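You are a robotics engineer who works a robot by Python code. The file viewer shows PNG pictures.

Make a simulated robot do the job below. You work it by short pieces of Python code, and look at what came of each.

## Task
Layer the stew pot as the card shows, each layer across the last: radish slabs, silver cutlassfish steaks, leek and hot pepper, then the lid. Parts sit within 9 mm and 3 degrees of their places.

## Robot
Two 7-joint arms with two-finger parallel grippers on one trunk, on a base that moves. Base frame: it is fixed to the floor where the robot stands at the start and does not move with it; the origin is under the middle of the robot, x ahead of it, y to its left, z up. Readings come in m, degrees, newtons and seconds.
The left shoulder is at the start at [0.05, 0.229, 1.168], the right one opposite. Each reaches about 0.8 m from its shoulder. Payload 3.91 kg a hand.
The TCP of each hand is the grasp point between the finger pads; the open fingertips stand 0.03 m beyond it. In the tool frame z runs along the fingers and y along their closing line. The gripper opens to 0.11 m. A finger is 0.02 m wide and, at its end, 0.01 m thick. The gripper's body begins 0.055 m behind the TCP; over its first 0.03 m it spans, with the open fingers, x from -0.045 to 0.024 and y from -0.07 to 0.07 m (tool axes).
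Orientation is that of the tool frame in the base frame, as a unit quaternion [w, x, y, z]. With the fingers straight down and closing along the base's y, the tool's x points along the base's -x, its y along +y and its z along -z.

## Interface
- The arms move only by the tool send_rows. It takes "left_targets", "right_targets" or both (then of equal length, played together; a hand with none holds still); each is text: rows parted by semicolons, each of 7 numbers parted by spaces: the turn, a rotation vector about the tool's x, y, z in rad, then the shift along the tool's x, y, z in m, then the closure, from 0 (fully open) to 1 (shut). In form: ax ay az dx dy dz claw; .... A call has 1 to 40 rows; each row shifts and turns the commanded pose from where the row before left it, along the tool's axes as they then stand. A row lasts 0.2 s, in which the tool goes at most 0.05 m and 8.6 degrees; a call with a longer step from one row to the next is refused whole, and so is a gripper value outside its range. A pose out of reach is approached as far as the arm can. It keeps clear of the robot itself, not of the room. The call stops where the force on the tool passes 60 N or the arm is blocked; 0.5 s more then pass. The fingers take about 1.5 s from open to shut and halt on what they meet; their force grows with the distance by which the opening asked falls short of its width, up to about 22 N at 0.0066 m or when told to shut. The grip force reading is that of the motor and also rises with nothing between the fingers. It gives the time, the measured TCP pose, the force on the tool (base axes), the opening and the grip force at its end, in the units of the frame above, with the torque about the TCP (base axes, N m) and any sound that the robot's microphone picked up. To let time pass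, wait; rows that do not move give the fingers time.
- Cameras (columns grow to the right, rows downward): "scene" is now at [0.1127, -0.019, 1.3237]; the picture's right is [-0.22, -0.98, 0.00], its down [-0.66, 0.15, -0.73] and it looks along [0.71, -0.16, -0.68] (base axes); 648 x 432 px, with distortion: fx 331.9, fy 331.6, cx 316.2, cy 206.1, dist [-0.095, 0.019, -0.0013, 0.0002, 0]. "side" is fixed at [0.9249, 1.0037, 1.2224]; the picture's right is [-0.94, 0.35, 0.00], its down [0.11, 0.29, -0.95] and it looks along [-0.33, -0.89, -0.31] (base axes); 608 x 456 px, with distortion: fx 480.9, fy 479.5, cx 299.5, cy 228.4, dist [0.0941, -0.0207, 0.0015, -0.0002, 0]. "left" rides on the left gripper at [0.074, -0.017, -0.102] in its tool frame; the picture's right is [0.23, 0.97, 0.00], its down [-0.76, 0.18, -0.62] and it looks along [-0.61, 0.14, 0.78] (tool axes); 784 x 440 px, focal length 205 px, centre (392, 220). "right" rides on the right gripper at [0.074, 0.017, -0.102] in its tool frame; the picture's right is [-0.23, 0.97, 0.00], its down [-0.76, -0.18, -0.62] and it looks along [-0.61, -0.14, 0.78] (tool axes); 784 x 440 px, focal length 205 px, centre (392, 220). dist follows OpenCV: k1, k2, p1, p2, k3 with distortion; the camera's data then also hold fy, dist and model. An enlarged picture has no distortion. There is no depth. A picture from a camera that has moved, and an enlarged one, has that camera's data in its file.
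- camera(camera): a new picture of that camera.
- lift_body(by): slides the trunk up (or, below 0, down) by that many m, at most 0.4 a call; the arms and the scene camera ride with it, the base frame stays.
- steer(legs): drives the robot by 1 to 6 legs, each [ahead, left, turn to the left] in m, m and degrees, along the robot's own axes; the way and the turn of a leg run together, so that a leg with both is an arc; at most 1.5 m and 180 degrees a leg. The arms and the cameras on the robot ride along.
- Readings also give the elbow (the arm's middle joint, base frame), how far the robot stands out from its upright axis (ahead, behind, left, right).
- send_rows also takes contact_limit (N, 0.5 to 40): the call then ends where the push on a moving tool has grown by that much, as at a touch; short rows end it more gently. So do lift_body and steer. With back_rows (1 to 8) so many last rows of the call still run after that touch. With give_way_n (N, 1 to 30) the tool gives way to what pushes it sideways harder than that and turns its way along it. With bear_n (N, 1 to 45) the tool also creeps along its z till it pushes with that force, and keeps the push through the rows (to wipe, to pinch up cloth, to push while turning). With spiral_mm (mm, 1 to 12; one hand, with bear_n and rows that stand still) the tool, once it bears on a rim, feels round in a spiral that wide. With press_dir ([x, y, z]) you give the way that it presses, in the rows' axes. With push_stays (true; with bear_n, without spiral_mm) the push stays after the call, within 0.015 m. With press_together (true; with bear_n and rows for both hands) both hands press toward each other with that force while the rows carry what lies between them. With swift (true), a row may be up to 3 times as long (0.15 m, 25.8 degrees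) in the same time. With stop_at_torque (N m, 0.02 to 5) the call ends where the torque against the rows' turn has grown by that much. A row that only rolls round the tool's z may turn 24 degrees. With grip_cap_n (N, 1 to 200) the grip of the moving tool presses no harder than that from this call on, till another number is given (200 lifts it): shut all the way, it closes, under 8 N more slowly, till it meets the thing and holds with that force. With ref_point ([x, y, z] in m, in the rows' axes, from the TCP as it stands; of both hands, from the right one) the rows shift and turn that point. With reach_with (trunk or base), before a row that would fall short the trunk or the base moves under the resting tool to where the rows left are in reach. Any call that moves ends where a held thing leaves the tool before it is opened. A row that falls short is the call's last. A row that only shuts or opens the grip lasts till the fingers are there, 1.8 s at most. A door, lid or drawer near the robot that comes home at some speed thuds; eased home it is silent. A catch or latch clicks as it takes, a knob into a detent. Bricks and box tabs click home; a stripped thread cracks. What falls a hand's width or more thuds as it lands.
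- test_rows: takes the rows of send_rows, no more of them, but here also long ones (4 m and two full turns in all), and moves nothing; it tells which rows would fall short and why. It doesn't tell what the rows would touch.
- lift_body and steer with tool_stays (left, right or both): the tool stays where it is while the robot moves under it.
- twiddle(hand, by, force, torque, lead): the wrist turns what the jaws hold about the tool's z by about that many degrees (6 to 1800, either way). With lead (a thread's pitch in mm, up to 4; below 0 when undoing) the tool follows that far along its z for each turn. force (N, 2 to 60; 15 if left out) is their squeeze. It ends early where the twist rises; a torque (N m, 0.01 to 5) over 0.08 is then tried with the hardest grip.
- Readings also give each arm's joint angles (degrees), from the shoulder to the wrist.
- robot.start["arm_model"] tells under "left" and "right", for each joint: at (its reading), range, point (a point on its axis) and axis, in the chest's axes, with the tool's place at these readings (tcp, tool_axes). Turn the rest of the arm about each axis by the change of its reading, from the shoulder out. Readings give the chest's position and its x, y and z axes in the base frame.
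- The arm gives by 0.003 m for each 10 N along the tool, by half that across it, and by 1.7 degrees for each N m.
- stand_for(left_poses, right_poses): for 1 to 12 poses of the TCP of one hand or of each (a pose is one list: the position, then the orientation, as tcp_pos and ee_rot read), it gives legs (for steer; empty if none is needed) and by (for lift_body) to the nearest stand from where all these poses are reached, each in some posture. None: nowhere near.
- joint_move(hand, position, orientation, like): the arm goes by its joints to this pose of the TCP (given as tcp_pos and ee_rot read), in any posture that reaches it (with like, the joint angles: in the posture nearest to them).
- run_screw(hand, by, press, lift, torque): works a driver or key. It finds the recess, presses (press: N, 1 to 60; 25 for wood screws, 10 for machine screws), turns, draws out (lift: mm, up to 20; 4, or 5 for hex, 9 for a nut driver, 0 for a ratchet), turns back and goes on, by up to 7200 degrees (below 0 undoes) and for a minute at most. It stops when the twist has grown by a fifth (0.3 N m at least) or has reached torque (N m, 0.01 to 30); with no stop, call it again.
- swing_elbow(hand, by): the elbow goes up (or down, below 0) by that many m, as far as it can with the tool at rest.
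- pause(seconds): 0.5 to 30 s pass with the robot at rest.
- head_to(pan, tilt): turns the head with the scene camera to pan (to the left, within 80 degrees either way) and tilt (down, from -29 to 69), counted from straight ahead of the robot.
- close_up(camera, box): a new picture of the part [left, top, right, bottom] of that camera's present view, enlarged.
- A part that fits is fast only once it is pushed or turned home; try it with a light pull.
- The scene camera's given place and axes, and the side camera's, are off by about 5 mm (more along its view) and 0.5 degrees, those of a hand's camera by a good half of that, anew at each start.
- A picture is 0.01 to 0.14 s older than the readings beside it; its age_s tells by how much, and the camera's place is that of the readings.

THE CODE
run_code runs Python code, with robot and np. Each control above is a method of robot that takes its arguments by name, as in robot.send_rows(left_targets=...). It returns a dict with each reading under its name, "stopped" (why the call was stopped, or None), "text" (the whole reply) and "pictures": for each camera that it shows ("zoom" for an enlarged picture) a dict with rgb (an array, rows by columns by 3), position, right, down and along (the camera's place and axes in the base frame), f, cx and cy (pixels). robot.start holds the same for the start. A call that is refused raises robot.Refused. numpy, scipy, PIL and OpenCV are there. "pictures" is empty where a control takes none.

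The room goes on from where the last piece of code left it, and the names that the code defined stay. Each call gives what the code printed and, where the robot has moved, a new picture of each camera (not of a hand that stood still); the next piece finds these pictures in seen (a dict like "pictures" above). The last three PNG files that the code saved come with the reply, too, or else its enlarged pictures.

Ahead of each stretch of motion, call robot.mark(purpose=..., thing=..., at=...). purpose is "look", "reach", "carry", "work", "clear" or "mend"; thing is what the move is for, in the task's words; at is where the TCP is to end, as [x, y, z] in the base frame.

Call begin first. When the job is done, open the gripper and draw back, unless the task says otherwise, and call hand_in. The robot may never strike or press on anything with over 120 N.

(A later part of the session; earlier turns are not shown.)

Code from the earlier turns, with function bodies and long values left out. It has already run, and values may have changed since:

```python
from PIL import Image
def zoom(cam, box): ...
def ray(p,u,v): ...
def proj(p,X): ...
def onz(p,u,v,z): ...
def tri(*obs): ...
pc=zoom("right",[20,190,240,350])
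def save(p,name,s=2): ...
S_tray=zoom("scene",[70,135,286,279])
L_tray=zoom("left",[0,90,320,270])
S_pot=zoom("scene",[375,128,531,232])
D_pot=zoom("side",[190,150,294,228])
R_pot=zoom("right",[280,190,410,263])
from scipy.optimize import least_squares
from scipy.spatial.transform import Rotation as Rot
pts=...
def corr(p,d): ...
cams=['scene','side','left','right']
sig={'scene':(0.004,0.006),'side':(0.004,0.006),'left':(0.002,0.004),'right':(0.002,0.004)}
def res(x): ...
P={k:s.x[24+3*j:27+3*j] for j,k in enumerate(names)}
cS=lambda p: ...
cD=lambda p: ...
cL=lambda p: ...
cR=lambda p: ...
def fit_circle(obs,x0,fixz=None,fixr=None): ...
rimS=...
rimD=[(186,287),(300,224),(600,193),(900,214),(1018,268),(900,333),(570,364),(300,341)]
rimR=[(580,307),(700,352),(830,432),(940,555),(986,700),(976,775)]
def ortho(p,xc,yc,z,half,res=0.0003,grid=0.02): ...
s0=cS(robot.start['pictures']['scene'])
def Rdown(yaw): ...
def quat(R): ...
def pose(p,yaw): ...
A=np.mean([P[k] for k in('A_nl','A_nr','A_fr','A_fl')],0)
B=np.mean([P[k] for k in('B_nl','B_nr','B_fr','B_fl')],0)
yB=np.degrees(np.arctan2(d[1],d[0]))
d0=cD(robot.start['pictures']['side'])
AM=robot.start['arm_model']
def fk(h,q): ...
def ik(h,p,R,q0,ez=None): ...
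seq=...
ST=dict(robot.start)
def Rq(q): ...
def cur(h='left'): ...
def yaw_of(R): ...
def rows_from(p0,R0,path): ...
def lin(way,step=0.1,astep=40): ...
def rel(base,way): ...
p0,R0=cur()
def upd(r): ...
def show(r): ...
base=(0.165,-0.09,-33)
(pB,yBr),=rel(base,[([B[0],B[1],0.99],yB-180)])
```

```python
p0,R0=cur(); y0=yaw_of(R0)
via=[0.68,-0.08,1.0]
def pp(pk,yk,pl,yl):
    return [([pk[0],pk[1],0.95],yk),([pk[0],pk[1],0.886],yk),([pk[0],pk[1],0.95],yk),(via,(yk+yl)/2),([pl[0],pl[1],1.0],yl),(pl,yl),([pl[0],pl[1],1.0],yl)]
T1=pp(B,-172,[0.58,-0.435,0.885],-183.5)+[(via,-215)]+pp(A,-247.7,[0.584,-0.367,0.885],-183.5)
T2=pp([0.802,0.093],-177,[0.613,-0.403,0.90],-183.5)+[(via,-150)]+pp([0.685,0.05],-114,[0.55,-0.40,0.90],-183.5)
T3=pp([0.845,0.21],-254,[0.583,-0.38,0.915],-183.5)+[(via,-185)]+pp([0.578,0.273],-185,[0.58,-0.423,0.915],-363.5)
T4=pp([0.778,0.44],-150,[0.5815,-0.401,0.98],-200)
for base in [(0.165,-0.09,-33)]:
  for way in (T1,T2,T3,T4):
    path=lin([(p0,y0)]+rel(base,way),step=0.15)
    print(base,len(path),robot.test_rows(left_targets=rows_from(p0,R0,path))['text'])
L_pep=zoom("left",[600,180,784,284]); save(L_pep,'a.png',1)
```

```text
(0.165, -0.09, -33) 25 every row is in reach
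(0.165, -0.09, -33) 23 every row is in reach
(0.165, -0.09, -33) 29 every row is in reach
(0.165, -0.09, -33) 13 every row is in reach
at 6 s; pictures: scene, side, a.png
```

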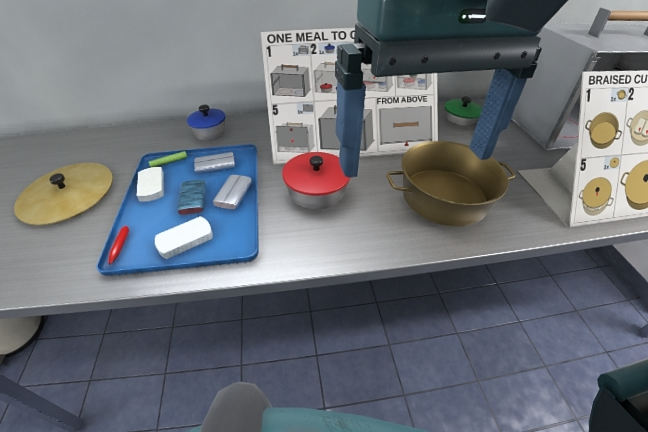

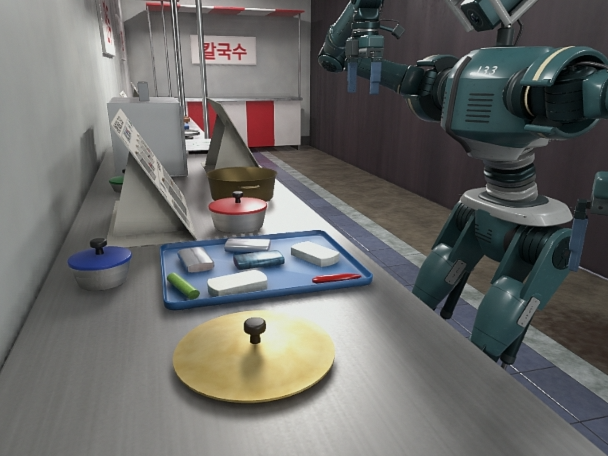

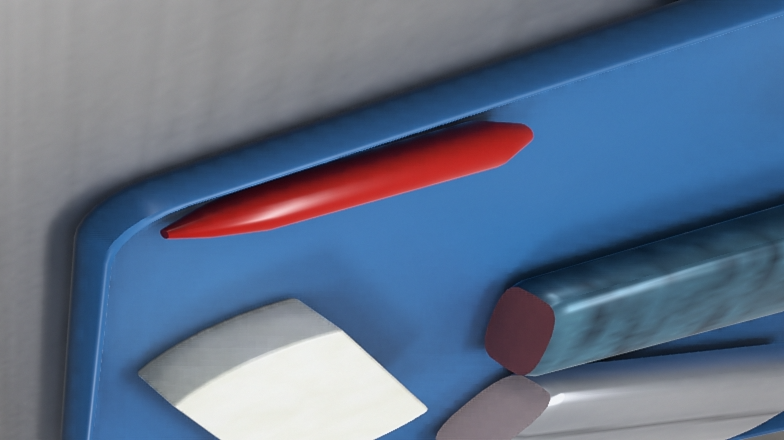

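```python
th=np.radians(base[2]); c,s_=np.cos(-th/2),np.sin(-th/2)
al=np.array([[c,-s_],[s_,c]])@np.array(base[:2])/(np.sin(th/2)/(th/2))
robot.mark(purpose="reach",thing="radish slab",at=[float(B[0]),float(B[1]),0.887])
r=robot.steer(legs=[[float(al[0]),float(al[1]),float(base[2])]]); print(r['text']); show(r)
if r['stopped'] is None:
    robot.mark(purpose="look",thing="tray and stew pot",at=[float(a) for a in ST['left_tcp_pos']])
    r=robot.head_to(pan=27,tilt=48); show(r)
```

```text
t: 8.5
left_tcp_pos: [0.7504, 0.2388, 0.9903]
left_ee_rot: [-0.001, 0.997, 0.072, 0.001]
left_contact_force: [-0.3, 0.5, -0.6]
left_torque: [0.02, -0.02, 0.01]
left_finger_gap: 0.1104
left_grasp_force: 0.1
left_joint angles: [72.0, 99.7, -73.0, 92.7, -87.2, 89.0, 34.5]
left_elbow: [0.473, 0.3525, 1.1834]
right_tcp_pos: [0.3527, -0.3873, 1.1946]
right_ee_rot: [0.001, 0.282, 0.96, 0.0]
right_contact_force: [1.2, 0.8, 0.5]
right_torque: [0.0, 0.0, 0.03]
right_finger_gap: 0.11
right_grasp_force: 0.0
right_joint angles: [111.5, 41.5, -69.9, 116.6, -58.2, 111.5, -95.8]
right_elbow: [0.1678, -0.5925, 1.2628]
trunk travel left (down, up): [-0.388, 0.115]
robot x, y, heading: [0.1646, -0.0886, -32.8]
stands out: [0.381, 0.295, 0.68, 0.487]
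chest position: [0.1642, -0.0889, 1.1685]
chest axes: [[0.8402, -0.5423, 0.0008], [0.5423, 0.8402, -0.0003], [-0.0004, 0.0007, 1.0]]
head pan, tilt: [-12.8, 42.9]
t 8.5 stopped None | tcp [0.7504 0.2388 0.9903] yaw -171.74 z-axis [ 0.0019  0.0021 -1.    ] gap 0.1104 grip 0.1 F [-0.3, 0.5, -0.6] q [72.0, 99.7, -73.0, 92.7, -87.2, 89.0, 34.5] elbow [0.473, 0.3525, 1.1834] chest [0.1642, -0.0889, 1.1685]
t 10.0 stopped None | tcp [0.7514 0.2361 0.991 ] yaw -171.74 z-axis [ 0.0019  0.0021 -1.    ] gap 0.1104 grip 0.0 F [-1.1, -0.7, 0.7] q [72.0, 99.7, -73.1, 92.7, -87.2, 89.0, 34.5] elbow [0.4739, 0.3507, 1.1838] chest [0.165, -0.0892, 1.168]
at 10 s; pictures: scene, right, left, side
```

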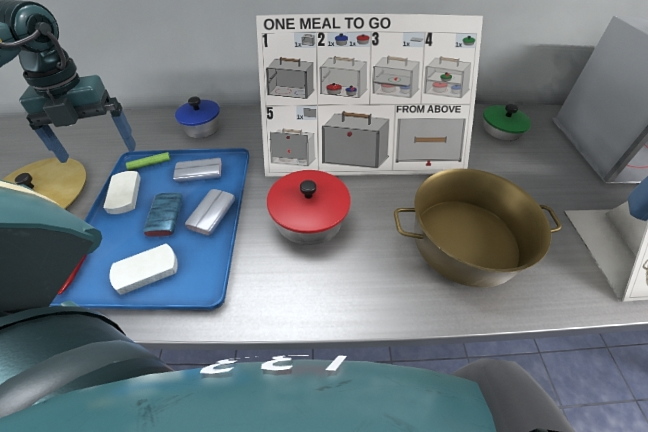

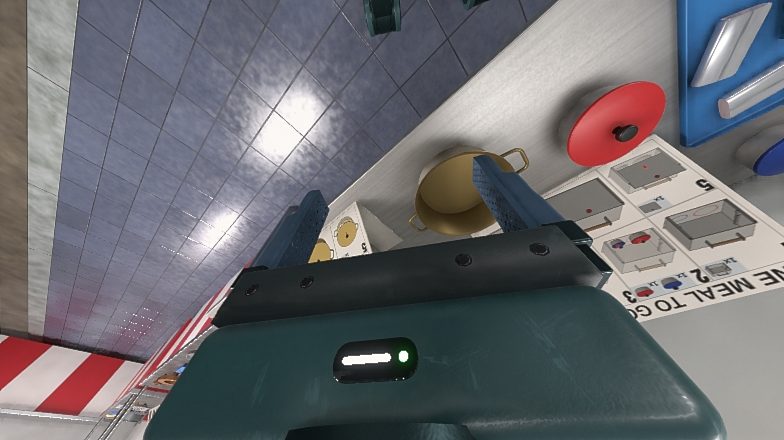

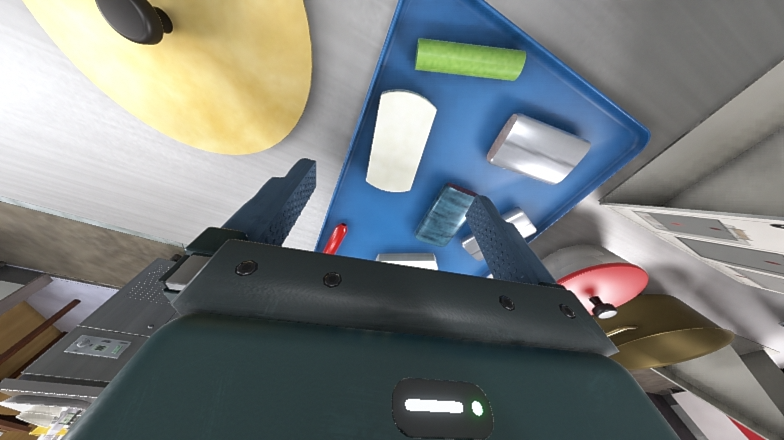

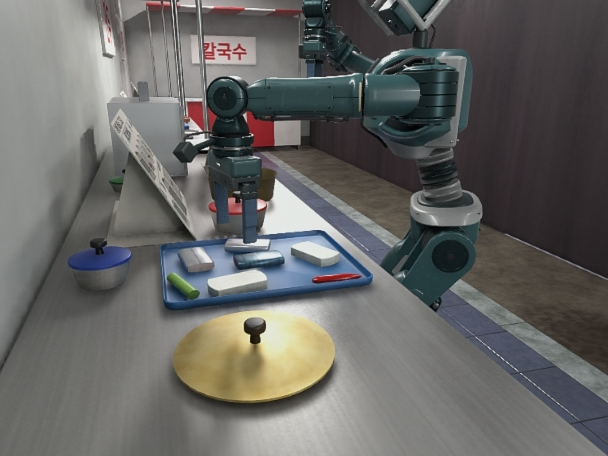

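```python
L1=zoom("left",[290,20,646,220]); TL1=cur('left'); TR1=cur('right')
S_pot1=zoom("scene",[385,162,577,290])
S_tray1=zoom("scene",[50,140,305,310])
R_pot1=zoom("right",[385,138,570,242])
R_tray1=zoom("right",[540,20,784,157])
save(L1,'a.png');save(S_pot1,'b.png');save(S_tray1,'c.png')
print({k:v for k,v in L1.items() if k!='rgb'},{k:v for k,v in S_pot1.items() if k!='rgb'})
```

```text
{'position': array([0.8224, 0.2639, 1.0928]), 'right': array([ 0.366 , -0.9306, -0.0001]), 'down': array([-0.7296, -0.287 ,  0.6208]), 'along': array([-0.5777, -0.2271, -0.784 ]), 'f': 451.8, 'cx': 224.8, 'cy': 440.0, 'age_s': 0.067} {'position': array([ 0.2704, -0.1142,  1.3164]), 'right': array([-0.1025, -0.9947,  0.    ]), 'down': array([-0.7401,  0.0763, -0.6681]), 'along': array([ 0.6646, -0.0685, -0.744 ]), 'f': 1028.7, 'cx': -214.1, 'cy': 150.7, 'age_s': 0.071}
at 10 s; pictures: a.png, b.png, c.png
```

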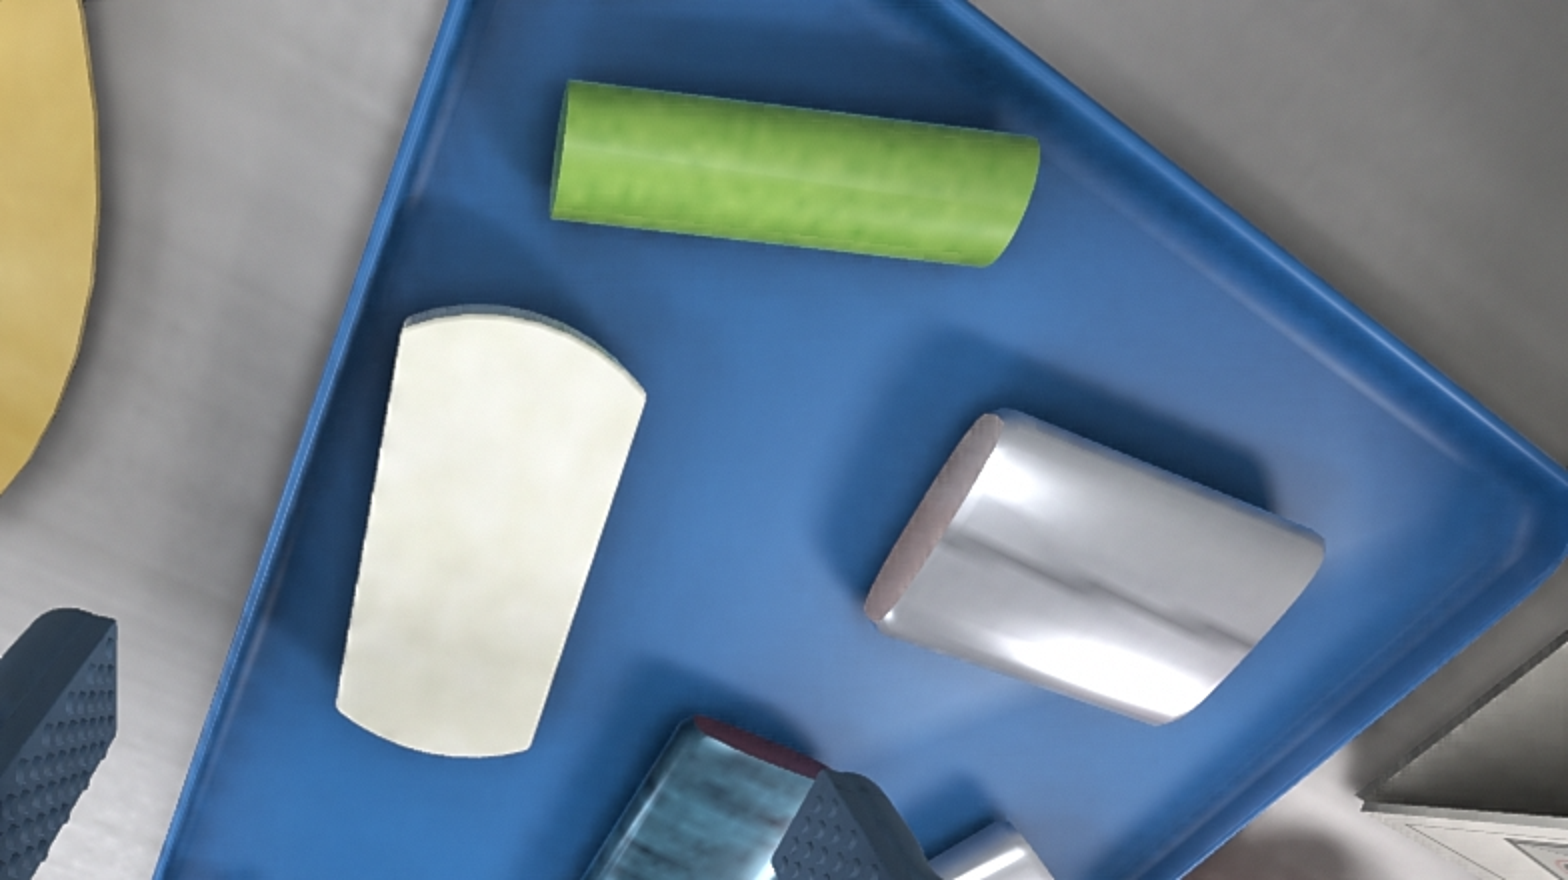

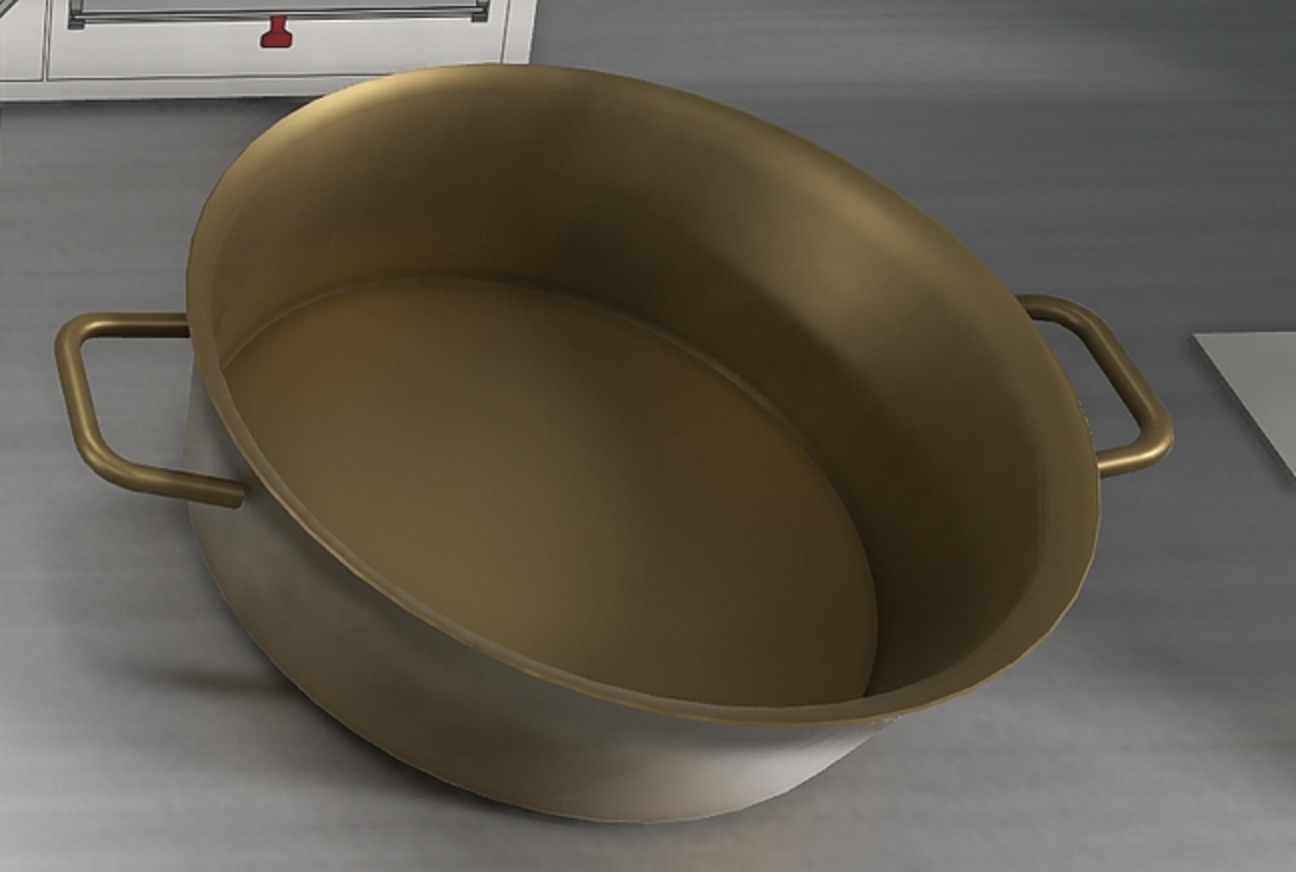

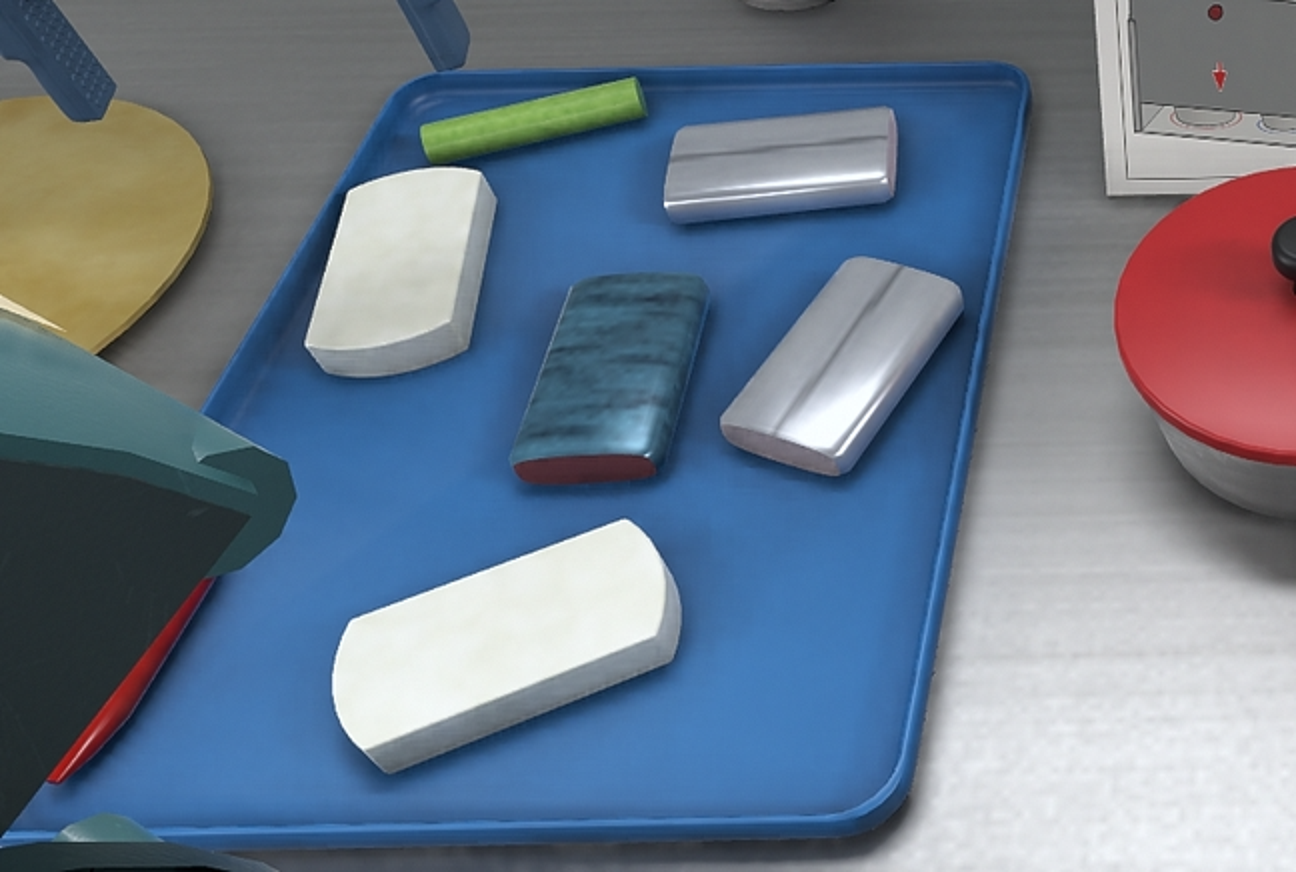

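```python
save(R_pot1,'a.png')
```

```text
at 10 s; pictures: a.png
```

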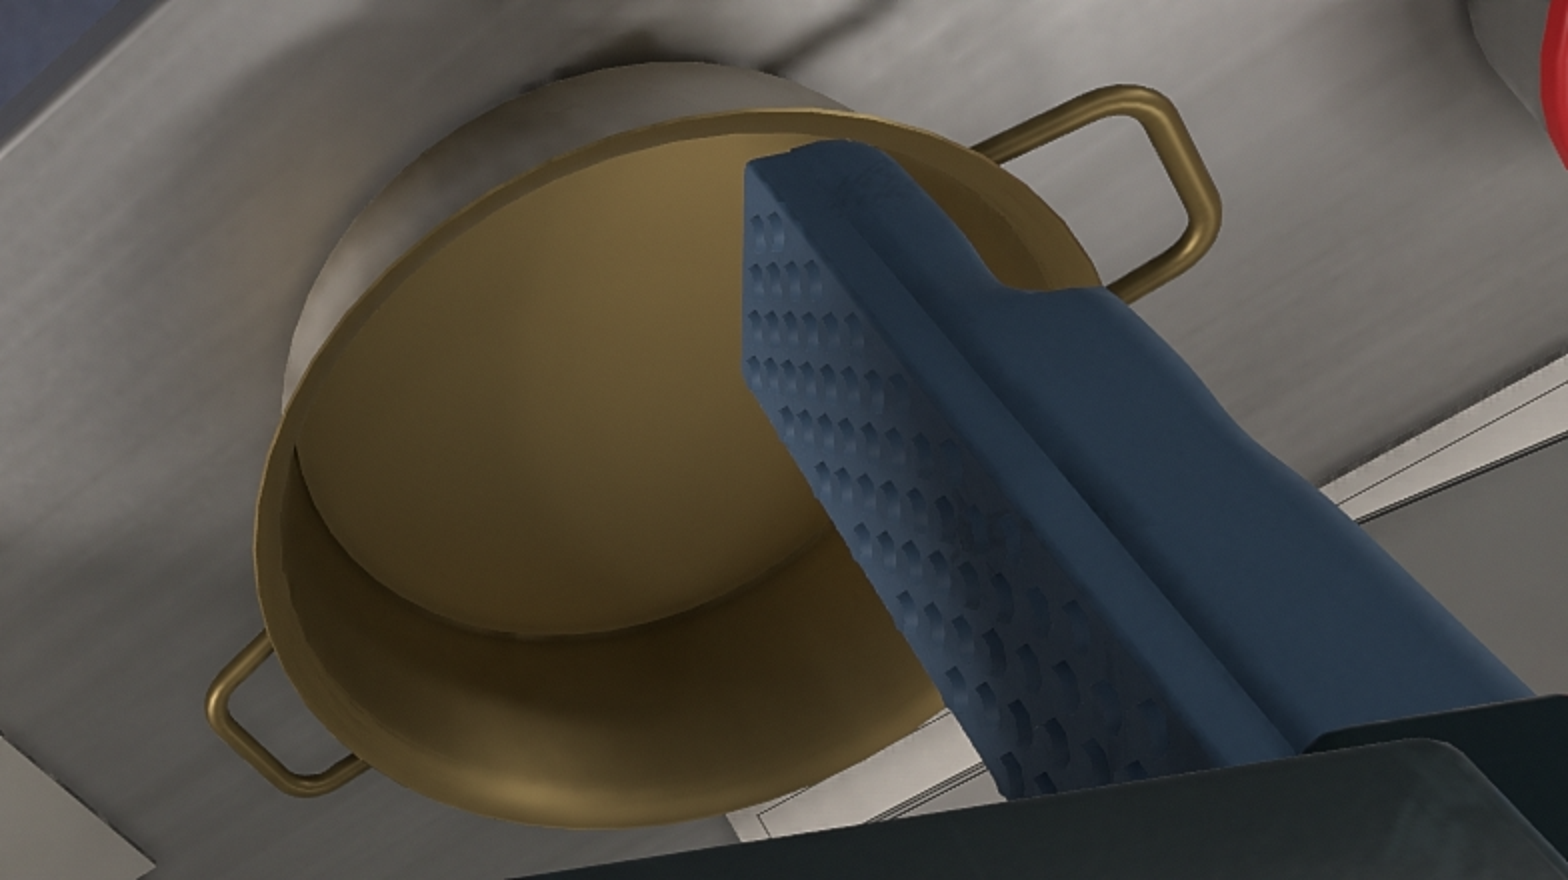

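```python
def corrc(p,d,n=None):
    q=dict(p); M=np.stack([p['right'],p['down'],p['along']],1)
    w=M@d[3:]; t=M@d[:3]
    if n is not None: w=w+n[3:]; t=t+n[:3]
    R=Rot.from_rotvec(w).as_matrix()
    q['position']=p['position']+t
    for a in('right','down','along'): q[a]=R@p[a]
    return q
O={k:[(c,c+'0',p,u,v) for c,p,u,v in o] for k,o in pts.items() if k not in('card_c',)}
for k,uv in dict(B_fl=(402,329),B_fr=(646,399),B_nr=(530,748),B_nl=(336,708)).items(): O[k].append(('left','left1',L1,*uv))
for k,uv in dict(B_fl=(347,192),B_fr=(481,170),B_nr=(451,322),B_nl=(305,344),A_nl=(364,750),A_nr=(657,635),A_fr=(626,519),A_fl=(351,619),A_nl_b=(388,773)).items(): O[k].append(('scene','scene1',S_tray1,*uv))
for k,uv in dict(A_nl=(183,407),A_fl=(341,329),A_fr=(427,410),A_nl_b=(139,374),pep_tip=(164.5,235)).items(): O[k].append(('left','leftp',L_pep,uv[0]*2,uv[1]*2))
O['h_root'].append(('scene','scene1',S_pot1,243,496))
RIM=[('scene','scene0',S_pot,rimS),('side','side0',D_pot,rimD),('right','right0',R_pot,rimR),
 ('scene','scene1',S_pot1,[(187,290),(230,168),(340,89),(500,64),(700,94),(900,195),(1050,347),(1101,500),(1050,633),(920,709),(780,726),(600,699),(400,604),(240,448)]),
 ('right','right1',R_pot1,[(254,540),(300,385),(420,240),(600,140),(790,108),(950,139),(1070,236),(900,733),(750,803),(600,828),(450,808),(320,728)])]
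HAN=[('scene','scene1',S_pot1,[(180,324),(115,323),(69,365),(80,420),(135,477),(235,495),(1035,306),(1105,345),(1148,412),(1105,463),(1130,457)]),
('right','right1',R_pot1,[(1000,149),(1090,107),(1166,130),(1198,190),(1170,264),(1125,290),(262,648),(235,673),(230,732),(275,770),(335,777),(355,765)]),
('scene','scene0',S_pot,[(210,385),(140,386),(112,425),(135,472),(200,511),(285,519),(1080,329),(1130,381),(1100,425)]),
('right','right0',R_pot,[(920,463),(1020,471),(1091,525),(1110,590),(1070,641),(995,646)]),
('side','side0',D_pot,[(630,443),(770,434)])]
def toolcam(p,h):
    # the tool's pose as the picture's own camera data imply it
    sg=1 if h=='left' else -1
    al=np.array([-0.6080,0.1420*sg,0.7812]); rt=np.array([0.2274*sg,0.9738,0]); al/=np.linalg.norm(al); rt/=np.linalg.norm(rt); dn=np.cross(al,rt)
    R=np.stack([p['right'],p['down'],p['along']],1)@np.stack([rt,dn,al],1).T
    return p['position']-R@np.array([0.074,-0.017*sg,-0.102]),R
print(toolcam(L1,'left'),TL1[0],toolcam(R_pot1,'right')[0],TR1[0],toolcam(L_tray,'left')[0],toolcam(R_pot,'right')[0])
FIN=[('left',L1,1,-1,116,621),('left',L1,-1,-1,116,727),('left',L1,1,1,824,769),('left',L1,-1,1,772,866),('right',R_pot1,1,1,746,163),('right',R_pot1,-1,1,744,381),('right',R_pot,-1,-1,600,241)]
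def pdist(c,Q):
    a=c[:-1][None];d=(c[1:]-c[:-1])[None];q=Q[:,None]-a
    t=((q*d).sum(2)/(d*d).sum(2)).clip(0,1); e=q-t[...,None]*d
    i=np.argmin((e**2).sum(2),1); j=np.arange(len(Q)); dd=d[0,i]/np.linalg.norm(d[0,i],axis=1)[:,None]
    return dd[:,0]*q[j,i,1]-dd[:,1]*q[j,i,0]
tt=np.linspace(0,2*np.pi,361)
def BA():
    global DC,DN,P,POT
    names=list(O); sets=sorted({o[1] for k in O for o in O[k]}|{o[1] for o in RIM+HAN})
    def unpack(x):
        D={c:x[6*i:6*i+6] for i,c in enumerate(cams)}; k=24
        N={c:x[k+6*i:k+6*i+6] for i,c in enumerate(sets)}; k+=6*len(sets)
        X={c:x[k+3*i:k+3*i+3] for i,c in enumerate(names)}; k+=3*len(names)
        return D,N,X,x[k:]
    def res(x):
        D,N,X,g=unpack(x); r=[]
        for c in cams: r+=list(D[c][:3]/sig[c][0])+list(D[c][3:]/sig[c][1])
        for c in sets: r+=list(N[c][:3]/0.0008)+list(N[c][3:]/0.0012)
        cache={}
        def C(c,n,p):
            if id(p) not in cache: cache[id(p)]=corrc(p,D[c],N[n])
            return cache[id(p)]
        for k in names:
            for c,n,p,u,v in O[k]: r+=list((proj(C(c,n,p),X[k])[0]-[u/2,v/2])/(0.8 if k not in('h_root','knob') else 2.5))
        circ=np.stack([g[0]+g[3]*np.cos(tt),g[1]+g[3]*np.sin(tt),g[2]+0*tt],1)
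        for c,n,p,uv in RIM: r+=list(pdist(proj(C(c,n,p),circ),np.array(uv)/2)/1.3)
        ey=np.array([-np.sin(g[4]),np.cos(g[4]),0]); ex=np.array([np.cos(g[4]),np.sin(g[4]),0])
        H=[np.array([g[0],g[1],z])+s1*rr*ey+s1*w*ex for s1 in(1,-1) for rr,w,z in[(0.09,-g[5],g[6]),(g[7],-g[8],g[9]),(g[7],g[8],g[9]),(0.09,g[5],g[6])]]
        for c,n,p,uv in HAN: r+=list(pdist(proj(C(c,n,p),np.array(H)),np.array(uv)/2)/1.0)
        for c,p,sx,sy,u,v in FIN:
            t,R=toolcam(p,c); r+=list((proj(corrc(p,D[c]),t+R@[sx*(0.01+g[10]),sy*(0.055+g[11]),0.03+g[12]])[0]-[u/2,v/2])/(p['f']*0.0003/0.15))
        r+=list(g[10:13]/[0.001,0.0004,0.0006])
        return np.array(r)
    x0=np.concatenate([np.zeros(24+6*len(sets))]+[tri(*[(p,u/2,v/2) for c,n,p,u,v in O[k]])[0] for k in names]+[[0.5815,-0.4012,0.9244,0.1074,-0.06,0.029,0.905,0.134,0.025,0.909,0,0,0]])
    s=least_squares(res,x0,x_scale=0.001,max_nfev=15)
    DC,DN,P,POT=unpack(s.x)
    print('rms',np.sqrt((s.fun**2).mean()),'max',abs(s.fun).max(),np.round(s.fun[-17:],1)); print(DC); print(DN); print(P); print('pot',POT,np.degrees(POT[4]))
BA()
```

```text
(array([0.7521, 0.2365, 0.9905]), array([[ 0.9895,  0.1448,  0.0042],
       [ 0.1448, -0.9894,  0.0018],
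       [ 0.0044, -0.0011, -1.    ]])) [0.7514 0.2361 0.991 ] [ 0.3544 -0.3869  1.1937] [ 0.3532 -0.388   1.1944] [0.4148 0.5179 1.085 ] [ 0.3213 -0.1487  1.1935]
rms 0.7436223513041198 max 3.348607843763034 [ 0.5 -1.2  0.1  3.3 -0.5  0.3 -0.5 -2.5  0.5  1.  -0.1 -1.1 -0.6  0.2
 -0.4  1.8 -0.6]
{'scene': array([-0.0029, -0.0022,  0.0003, -0.0031, -0.0129, -0.0079]), 'side': array([-0.0009,  0.0005,  0.0053, -0.0021,  0.0035, -0.0042]), 'left': array([-0.0041, -0.0011,  0.0062,  0.009 , -0.001 ,  0.0003]), 'right': array([-0.0017,  0.0013, -0.0008, -0.0044,  0.0005, -0.0052])}
{'left0': array([-0.0003, -0.0001, -0.0003,  0.0001,  0.0004, -0.0007]), 'left1': array([ 0.0001,  0.    ,  0.0001, -0.    ,  0.0001,  0.0001]), 'leftp': array([ 0.0001,  0.0003,  0.0004,  0.0001, -0.0008, -0.0001]), 'right0': array([ 0.0001,  0.0003, -0.0004,  0.0001,  0.0003,  0.0007]), 'right1': array([-0.0001, -0.0004,  0.0002, -0.0006, -0.0004, -0.0002]), 'scene0': array([ 0.0001,  0.0004, -0.0002, -0.0001,  0.0001,  0.0002]), 'scene1': array([ 0.    , -0.0003,  0.0002,  0.0003,  0.0001,  0.0004]), 'side0': array([-0.    , -0.0002, -0.0001,  0.0001,  0.0002, -0.0001])}
{'A_nl': array([0.528 , 0.1754, 0.8707]), 'A_nr': array([0.5614, 0.0929, 0.8699]), 'A_fr': array([0.6093, 0.1134, 0.8696]), 'A_fl': array([0.5761, 0.1953, 0.8696]), 'A_nl_b': array([0.5272, 0.1755, 0.8541]), 'B_nl': array([0.7037, 0.254 , 0.8702]), 'B_nr': array([0.711 , 0.2014, 0.8697]), 'B_fr': array([0.7987, 0.2139, 0.8703]), 'B_fl': array([0.7916, 0.2668, 0.8699]), 'pep_tip': array([0.5302, 0.2756, 0.8601]), 'knob': array([0.7757, 0.4374, 0.8979]), 'h_root': array([ 0.5603, -0.3021,  0.9049])}
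pot [ 0.5823 -0.4012  0.9243  0.1069 -0.0669  0.0289  0.9031  0.1343  0.024
  0.9107 -0.0004  0.0007 -0.0004] -3.832941781326415
at 10 s; pictures: none, as the robot has not moved
```

```python
cS=lambda p:corrc(p,DC['scene']); cD=lambda p:corrc(p,DC['side']); cL=lambda p:corrc(p,DC['left']); cR=lambda p:corrc(p,DC['right'])
A=np.mean([P[k] for k in('A_nl','A_nr','A_fr','A_fl')],0); d=P['A_nr']+P['A_fr']-P['A_nl']-P['A_fl']; yA=np.degrees(np.arctan2(d[1],d[0]))
B=np.mean([P[k] for k in('B_nl','B_nr','B_fr','B_fl')],0); d=P['B_fl']+P['B_fr']-P['B_nl']-P['B_nr']; yB=np.degrees(np.arctan2(d[1],d[0]))
print(A,yA,B,yB)
Image.fromarray(ortho(cL(L1),0.77,0.16,0.866,0.14,0.00025)).save('a.png')
for z in(0.864,0.866,0.868): print(z,[onz(cL(L1),u/2,v/2,z) for u,v in[(378,220),(386,224),(232,640),(240,643)]], [onz(cS(S_tray),u/2,v/2,z) for u,v in[(392,290),(240,620),(248,622)]])
```

```text
[0.5687 0.1442 0.87  ] -67.94252506816191 [0.7512 0.234  0.87  ] 8.199590830636504
0.864 [array([0.8066, 0.2777, 0.864 ]), array([0.8066, 0.276 , 0.864 ]), array([0.7093, 0.2848, 0.864 ]), array([0.7092, 0.2826, 0.864 ])] [array([0.7643, 0.28  , 0.864 ]), array([0.5919, 0.2935, 0.864 ]), array([0.5904, 0.2908, 0.864 ])]
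0.866 [array([0.8067, 0.2776, 0.866 ]), array([0.8067, 0.2759, 0.866 ]), array([0.7102, 0.2846, 0.866 ]), array([0.7102, 0.2825, 0.866 ])] [array([0.7615, 0.2787, 0.866 ]), array([0.5898, 0.2922, 0.866 ]), array([0.5883, 0.2894, 0.866 ])]
0.868 [array([0.8068, 0.2775, 0.868 ]), array([0.8068, 0.2758, 0.868 ]), array([0.7112, 0.2844, 0.868 ]), array([0.7112, 0.2823, 0.868 ])] [array([0.7587, 0.2774, 0.868 ]), array([0.5877, 0.2908, 0.868 ]), array([0.5863, 0.2881, 0.868 ])]
at 10 s; pictures: a.png
```

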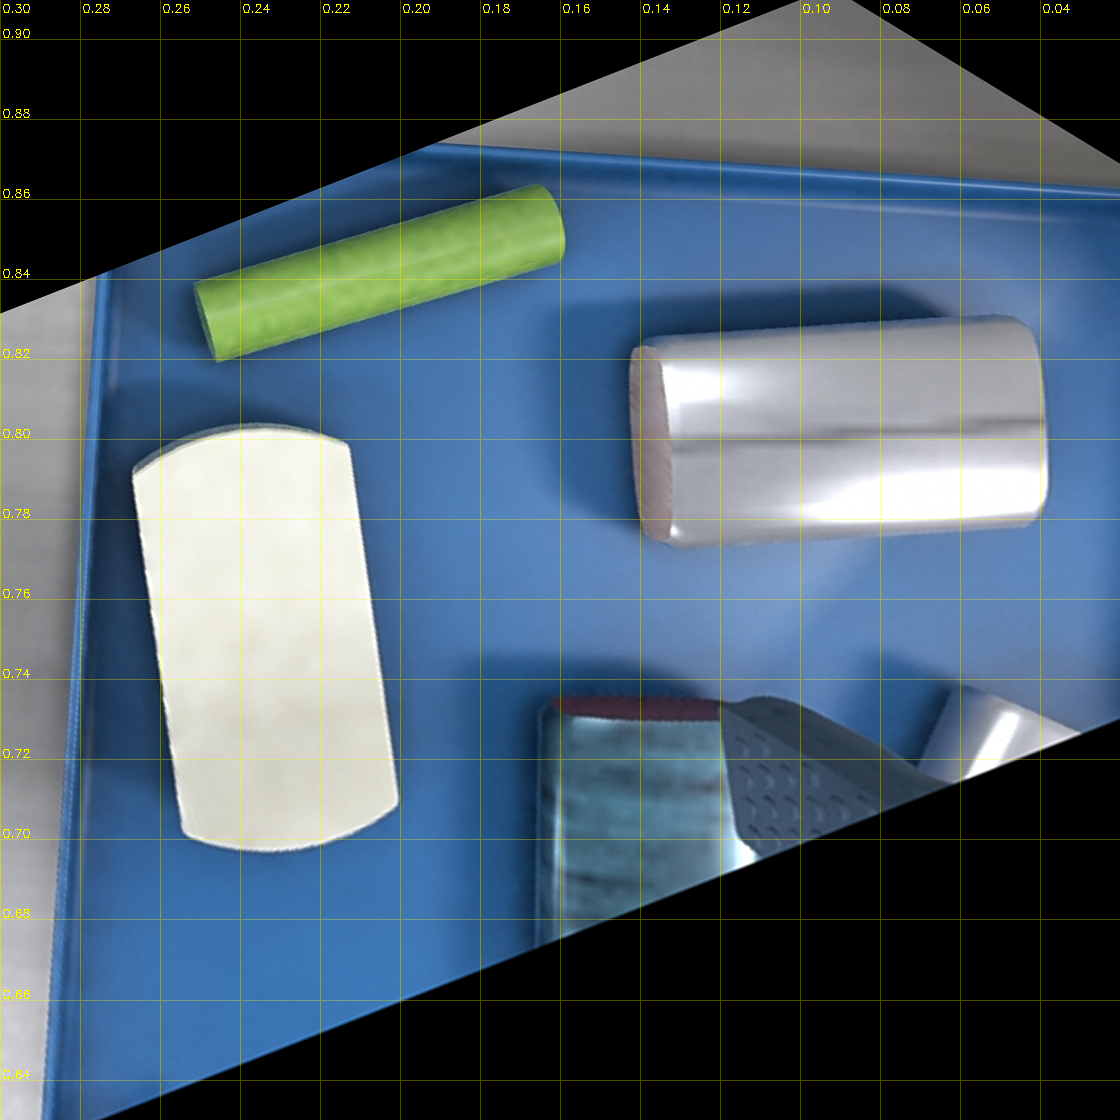

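```python
claw=lambda g:float(np.clip(1-g/0.11,0,1))
CMD=dict(p=(toolcam(L1,'left')[0]+TL1[0])/2,R=TL1[1].copy(),yaw=yaw_of(TL1[1]),c=0.0)
def curve(way,rad):
    W=[np.array(w,float) for w in way]; out=[W[0]]
    for i in range(1,len(W)-1):
        a,b,c=W[i-1],W[i],W[i+1]; la,lc=np.linalg.norm(a-b),np.linalg.norm(c-b)
        r=rad[i-1] if hasattr(rad,'__len__') else rad
        s=b+(a-b)/la*min(r,la*(0.5 if i>1 else 0.9)); e=b+(c-b)/lc*min(r,lc*(0.5 if i<len(W)-2 else 0.9))
        out+=[(1-t)**2*s+2*t*(1-t)*b+t*t*e for t in np.linspace(0,1,30)]
    out.append(W[-1]); out=np.array(out)
    s=np.concatenate([[0],np.cumsum(np.linalg.norm(np.diff(out,axis=0),axis=1))])
    u=np.linspace(0,s[-1],600)
    return np.stack([np.interp(u,s,out[:,k]) for k in range(3)],1),u
def plan(way,yaw=None,c=None,rad=0.05,v=0.046,acc=0.016,yspan=(0,0),cspan=(0,0),nmin=1):
    """smooth rows from the commanded pose through way; yaw and grip change between the given distances from start and end"""
    yaw=CMD['yaw'] if yaw is None else yaw; c=CMD['c'] if c is None else c
    X,s=curve([CMD['p']]+list(way),rad); Ltot=s[-1]
    f=np.clip((s-yspan[0])/max(Ltot-yspan[0]-yspan[1],1e-6),0,1); f=0.6*f+0.4*(3*f*f-2*f**3)
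    Y=CMD['yaw']+(yaw-CMD['yaw'])*f
    m=np.concatenate([[0],np.cumsum(np.maximum(np.diff(s),abs(np.diff(Y))/8.2*v))])
    mm=(m[1:]+m[:-1])/2
    sp=np.minimum(v,np.sqrt(2*acc*np.minimum(mm,m[-1]-mm)+(acc/4)**2))
    T=np.concatenate([[0],np.cumsum(np.diff(m)/sp)]); n=max(nmin,int(np.ceil(T[-1])))
    path=[]
    for t in np.arange(1,n+1)/n*T[-1]:
        si=np.interp(t,T,s); g=1.0 if cspan is None else np.clip((si-cspan[0])/max(Ltot-cspan[0]-cspan[1],1e-6),0,1)
        path.append((np.array([np.interp(t,T,X[:,k]) for k in range(3)]),Rdown(np.interp(t,T,Y)),CMD['c']+(c-CMD['c'])*g))
    return path,yaw,c
def go(way,yaw=None,c=None,kw={},**k):
    path,yaw,c=plan(way,yaw,c,**k)
    r=robot.send_rows(left_targets=rows_from(CMD['p'],CMD['R'],path),**kw); show(r)
    if r['stopped'] is None: CMD.update(p=path[-1][0],R=path[-1][1],yaw=yaw,c=c)
    else:
        p,R=cur(); y=yaw_of(R); CMD.update(p=p,R=R,yaw=y+360*round((yaw-y)/360),c=c)
    print(len(path),'rows; measured - aimed (mm)',(cur()[0]-path[-1][0])*1000)
    return r
def grip(c,n=1,**kw):
    r=robot.send_rows(left_targets=';'.join(['0 0 0 0 0 0 %.4f'%c]*n),**kw); show(r); CMD['c']=c; return r
fl=lambda p:[float(a) for a in p]
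robot.mark(purpose="reach",thing="radish slab",at=fl([B[0],B[1],0.887]))
r=go([[B[0],B[1],0.91]],yaw=yB-180,c=claw(0.061),cspan=None,acc=0.012)
Lz=zoom("left",[260,90,520,236]); save(Lz,'a.png',1)
Image.fromarray(ortho(cL(Lz),B[0],B[1],0.870,0.07,0.0002,0.01)).save('b.png')
```

```text
t 11.4 stopped None | tcp [0.7517 0.2337 0.9096] yaw -171.74 z-axis [ 0.0038  0.0023 -1.    ] gap 0.0607 grip 0.1 F [-0.5, 0.0, 0.4] q [65.1, 97.8, -81.1, 91.6, -87.2, 74.1, 34.9] elbow [0.4825, 0.3478, 1.1795] chest [0.165, -0.0893, 1.168]
5 rows; measured - aimed (mm) [ 0.4627 -0.3255 -0.4   ]
at 11 s; pictures: scene, left, side, a.png, b.png
```

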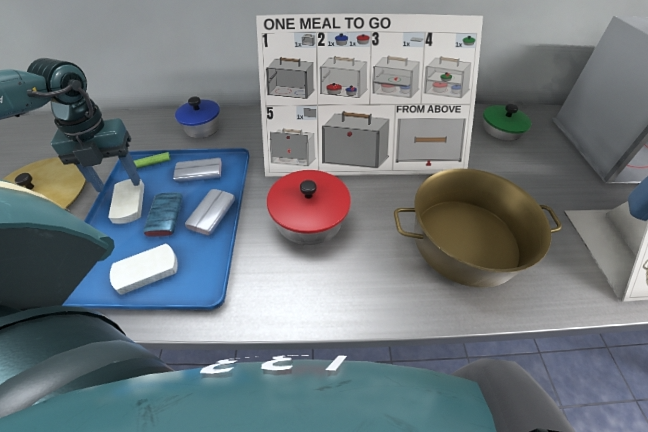

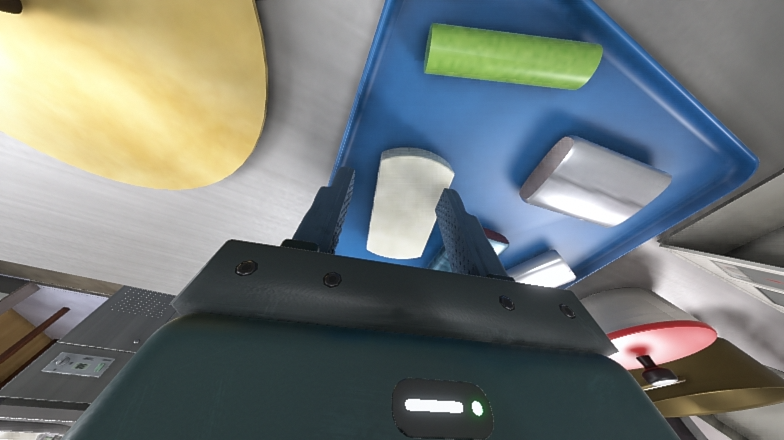

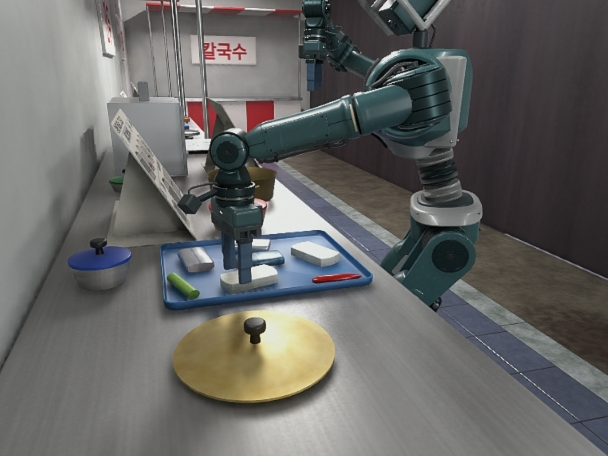

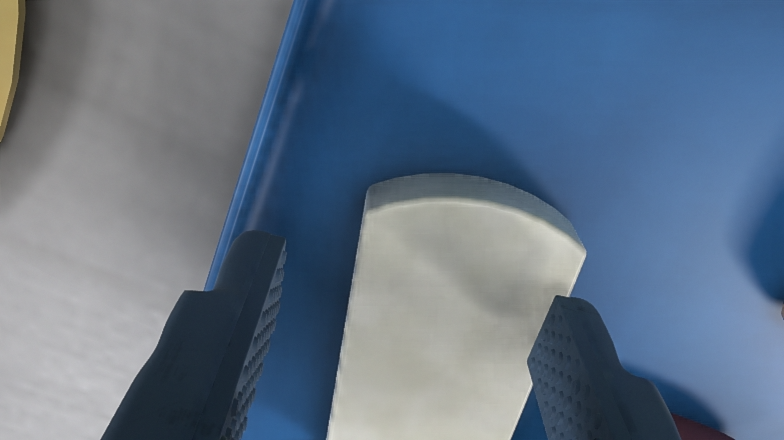

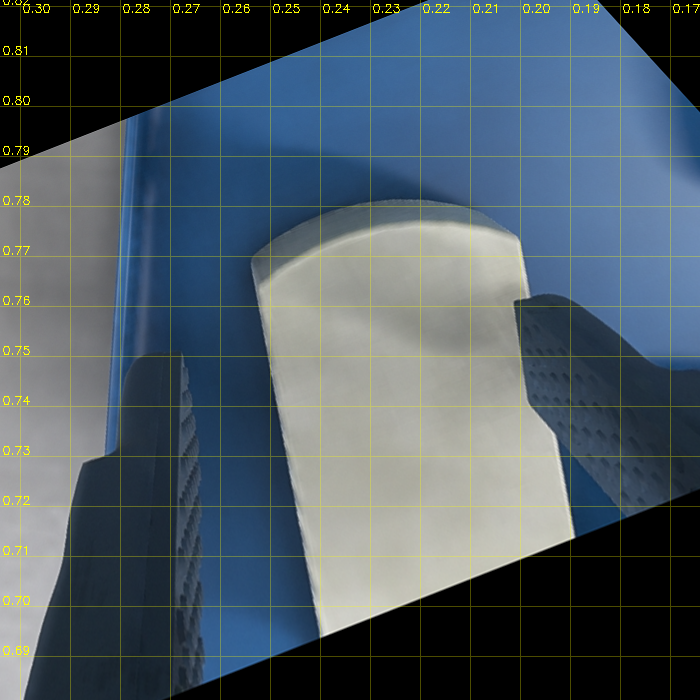

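```python
print(r['text'])
Lz=zoom("left",[280,135,520,270]); save(Lz,'a.png',2)
Sz=zoom("scene",[50,140,305,310])
Image.fromarray(ortho(cL(Lz),0.725,0.22,0.870,0.07,0.00016,0.01)).save('b.png')
Image.fromarray(ortho(cS(Sz),0.70,0.15,0.870,0.2,0.0004)).save('c.png')
```

```text
t: 11.4
left_tcp_pos: [0.7517, 0.2337, 0.9096]
left_ee_rot: [-0.001, 0.997, 0.072, 0.002]
left_contact_force: [-0.5, 0.0, 0.4]
left_torque: [0.0, -0.02, 0.02]
left_finger_gap: 0.0607
left_grasp_force: 0.1
left_joint angles: [65.1, 97.8, -81.1, 91.6, -87.2, 74.1, 34.9]
left_elbow: [0.4825, 0.3478, 1.1795]
right_tcp_pos: [0.3532, -0.388, 1.1944]
right_ee_rot: [-0.001, 0.284, 0.959, 0.0]
right_contact_force: [-0.9, 0.7, -0.5]
right_torque: [0.0, 0.02, 0.01]
right_finger_gap: 0.11
right_grasp_force: 0.1
right_joint angles: [111.5, 41.5, -69.9, 116.6, -58.2, 111.5, -95.8]
right_elbow: [0.1678, -0.5925, 1.2628]
left joints allow a turn about the tool's z of: [200.0, -130.0]
trunk travel left (down, up): [-0.388, 0.115]
robot x, y, heading: [0.1649, -0.0888, -32.9]
stands out: [0.382, 0.295, 0.678, 0.487]
chest position: [0.165, -0.0893, 1.168]
chest axes: [[0.8399, -0.5428, 0.0], [0.5428, 0.8399, 0.0], [0.0, 0.0, 1.0]]
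head pan, tilt: [27.0, 48.1]
at 11 s; pictures: a.png, b.png, c.png
```

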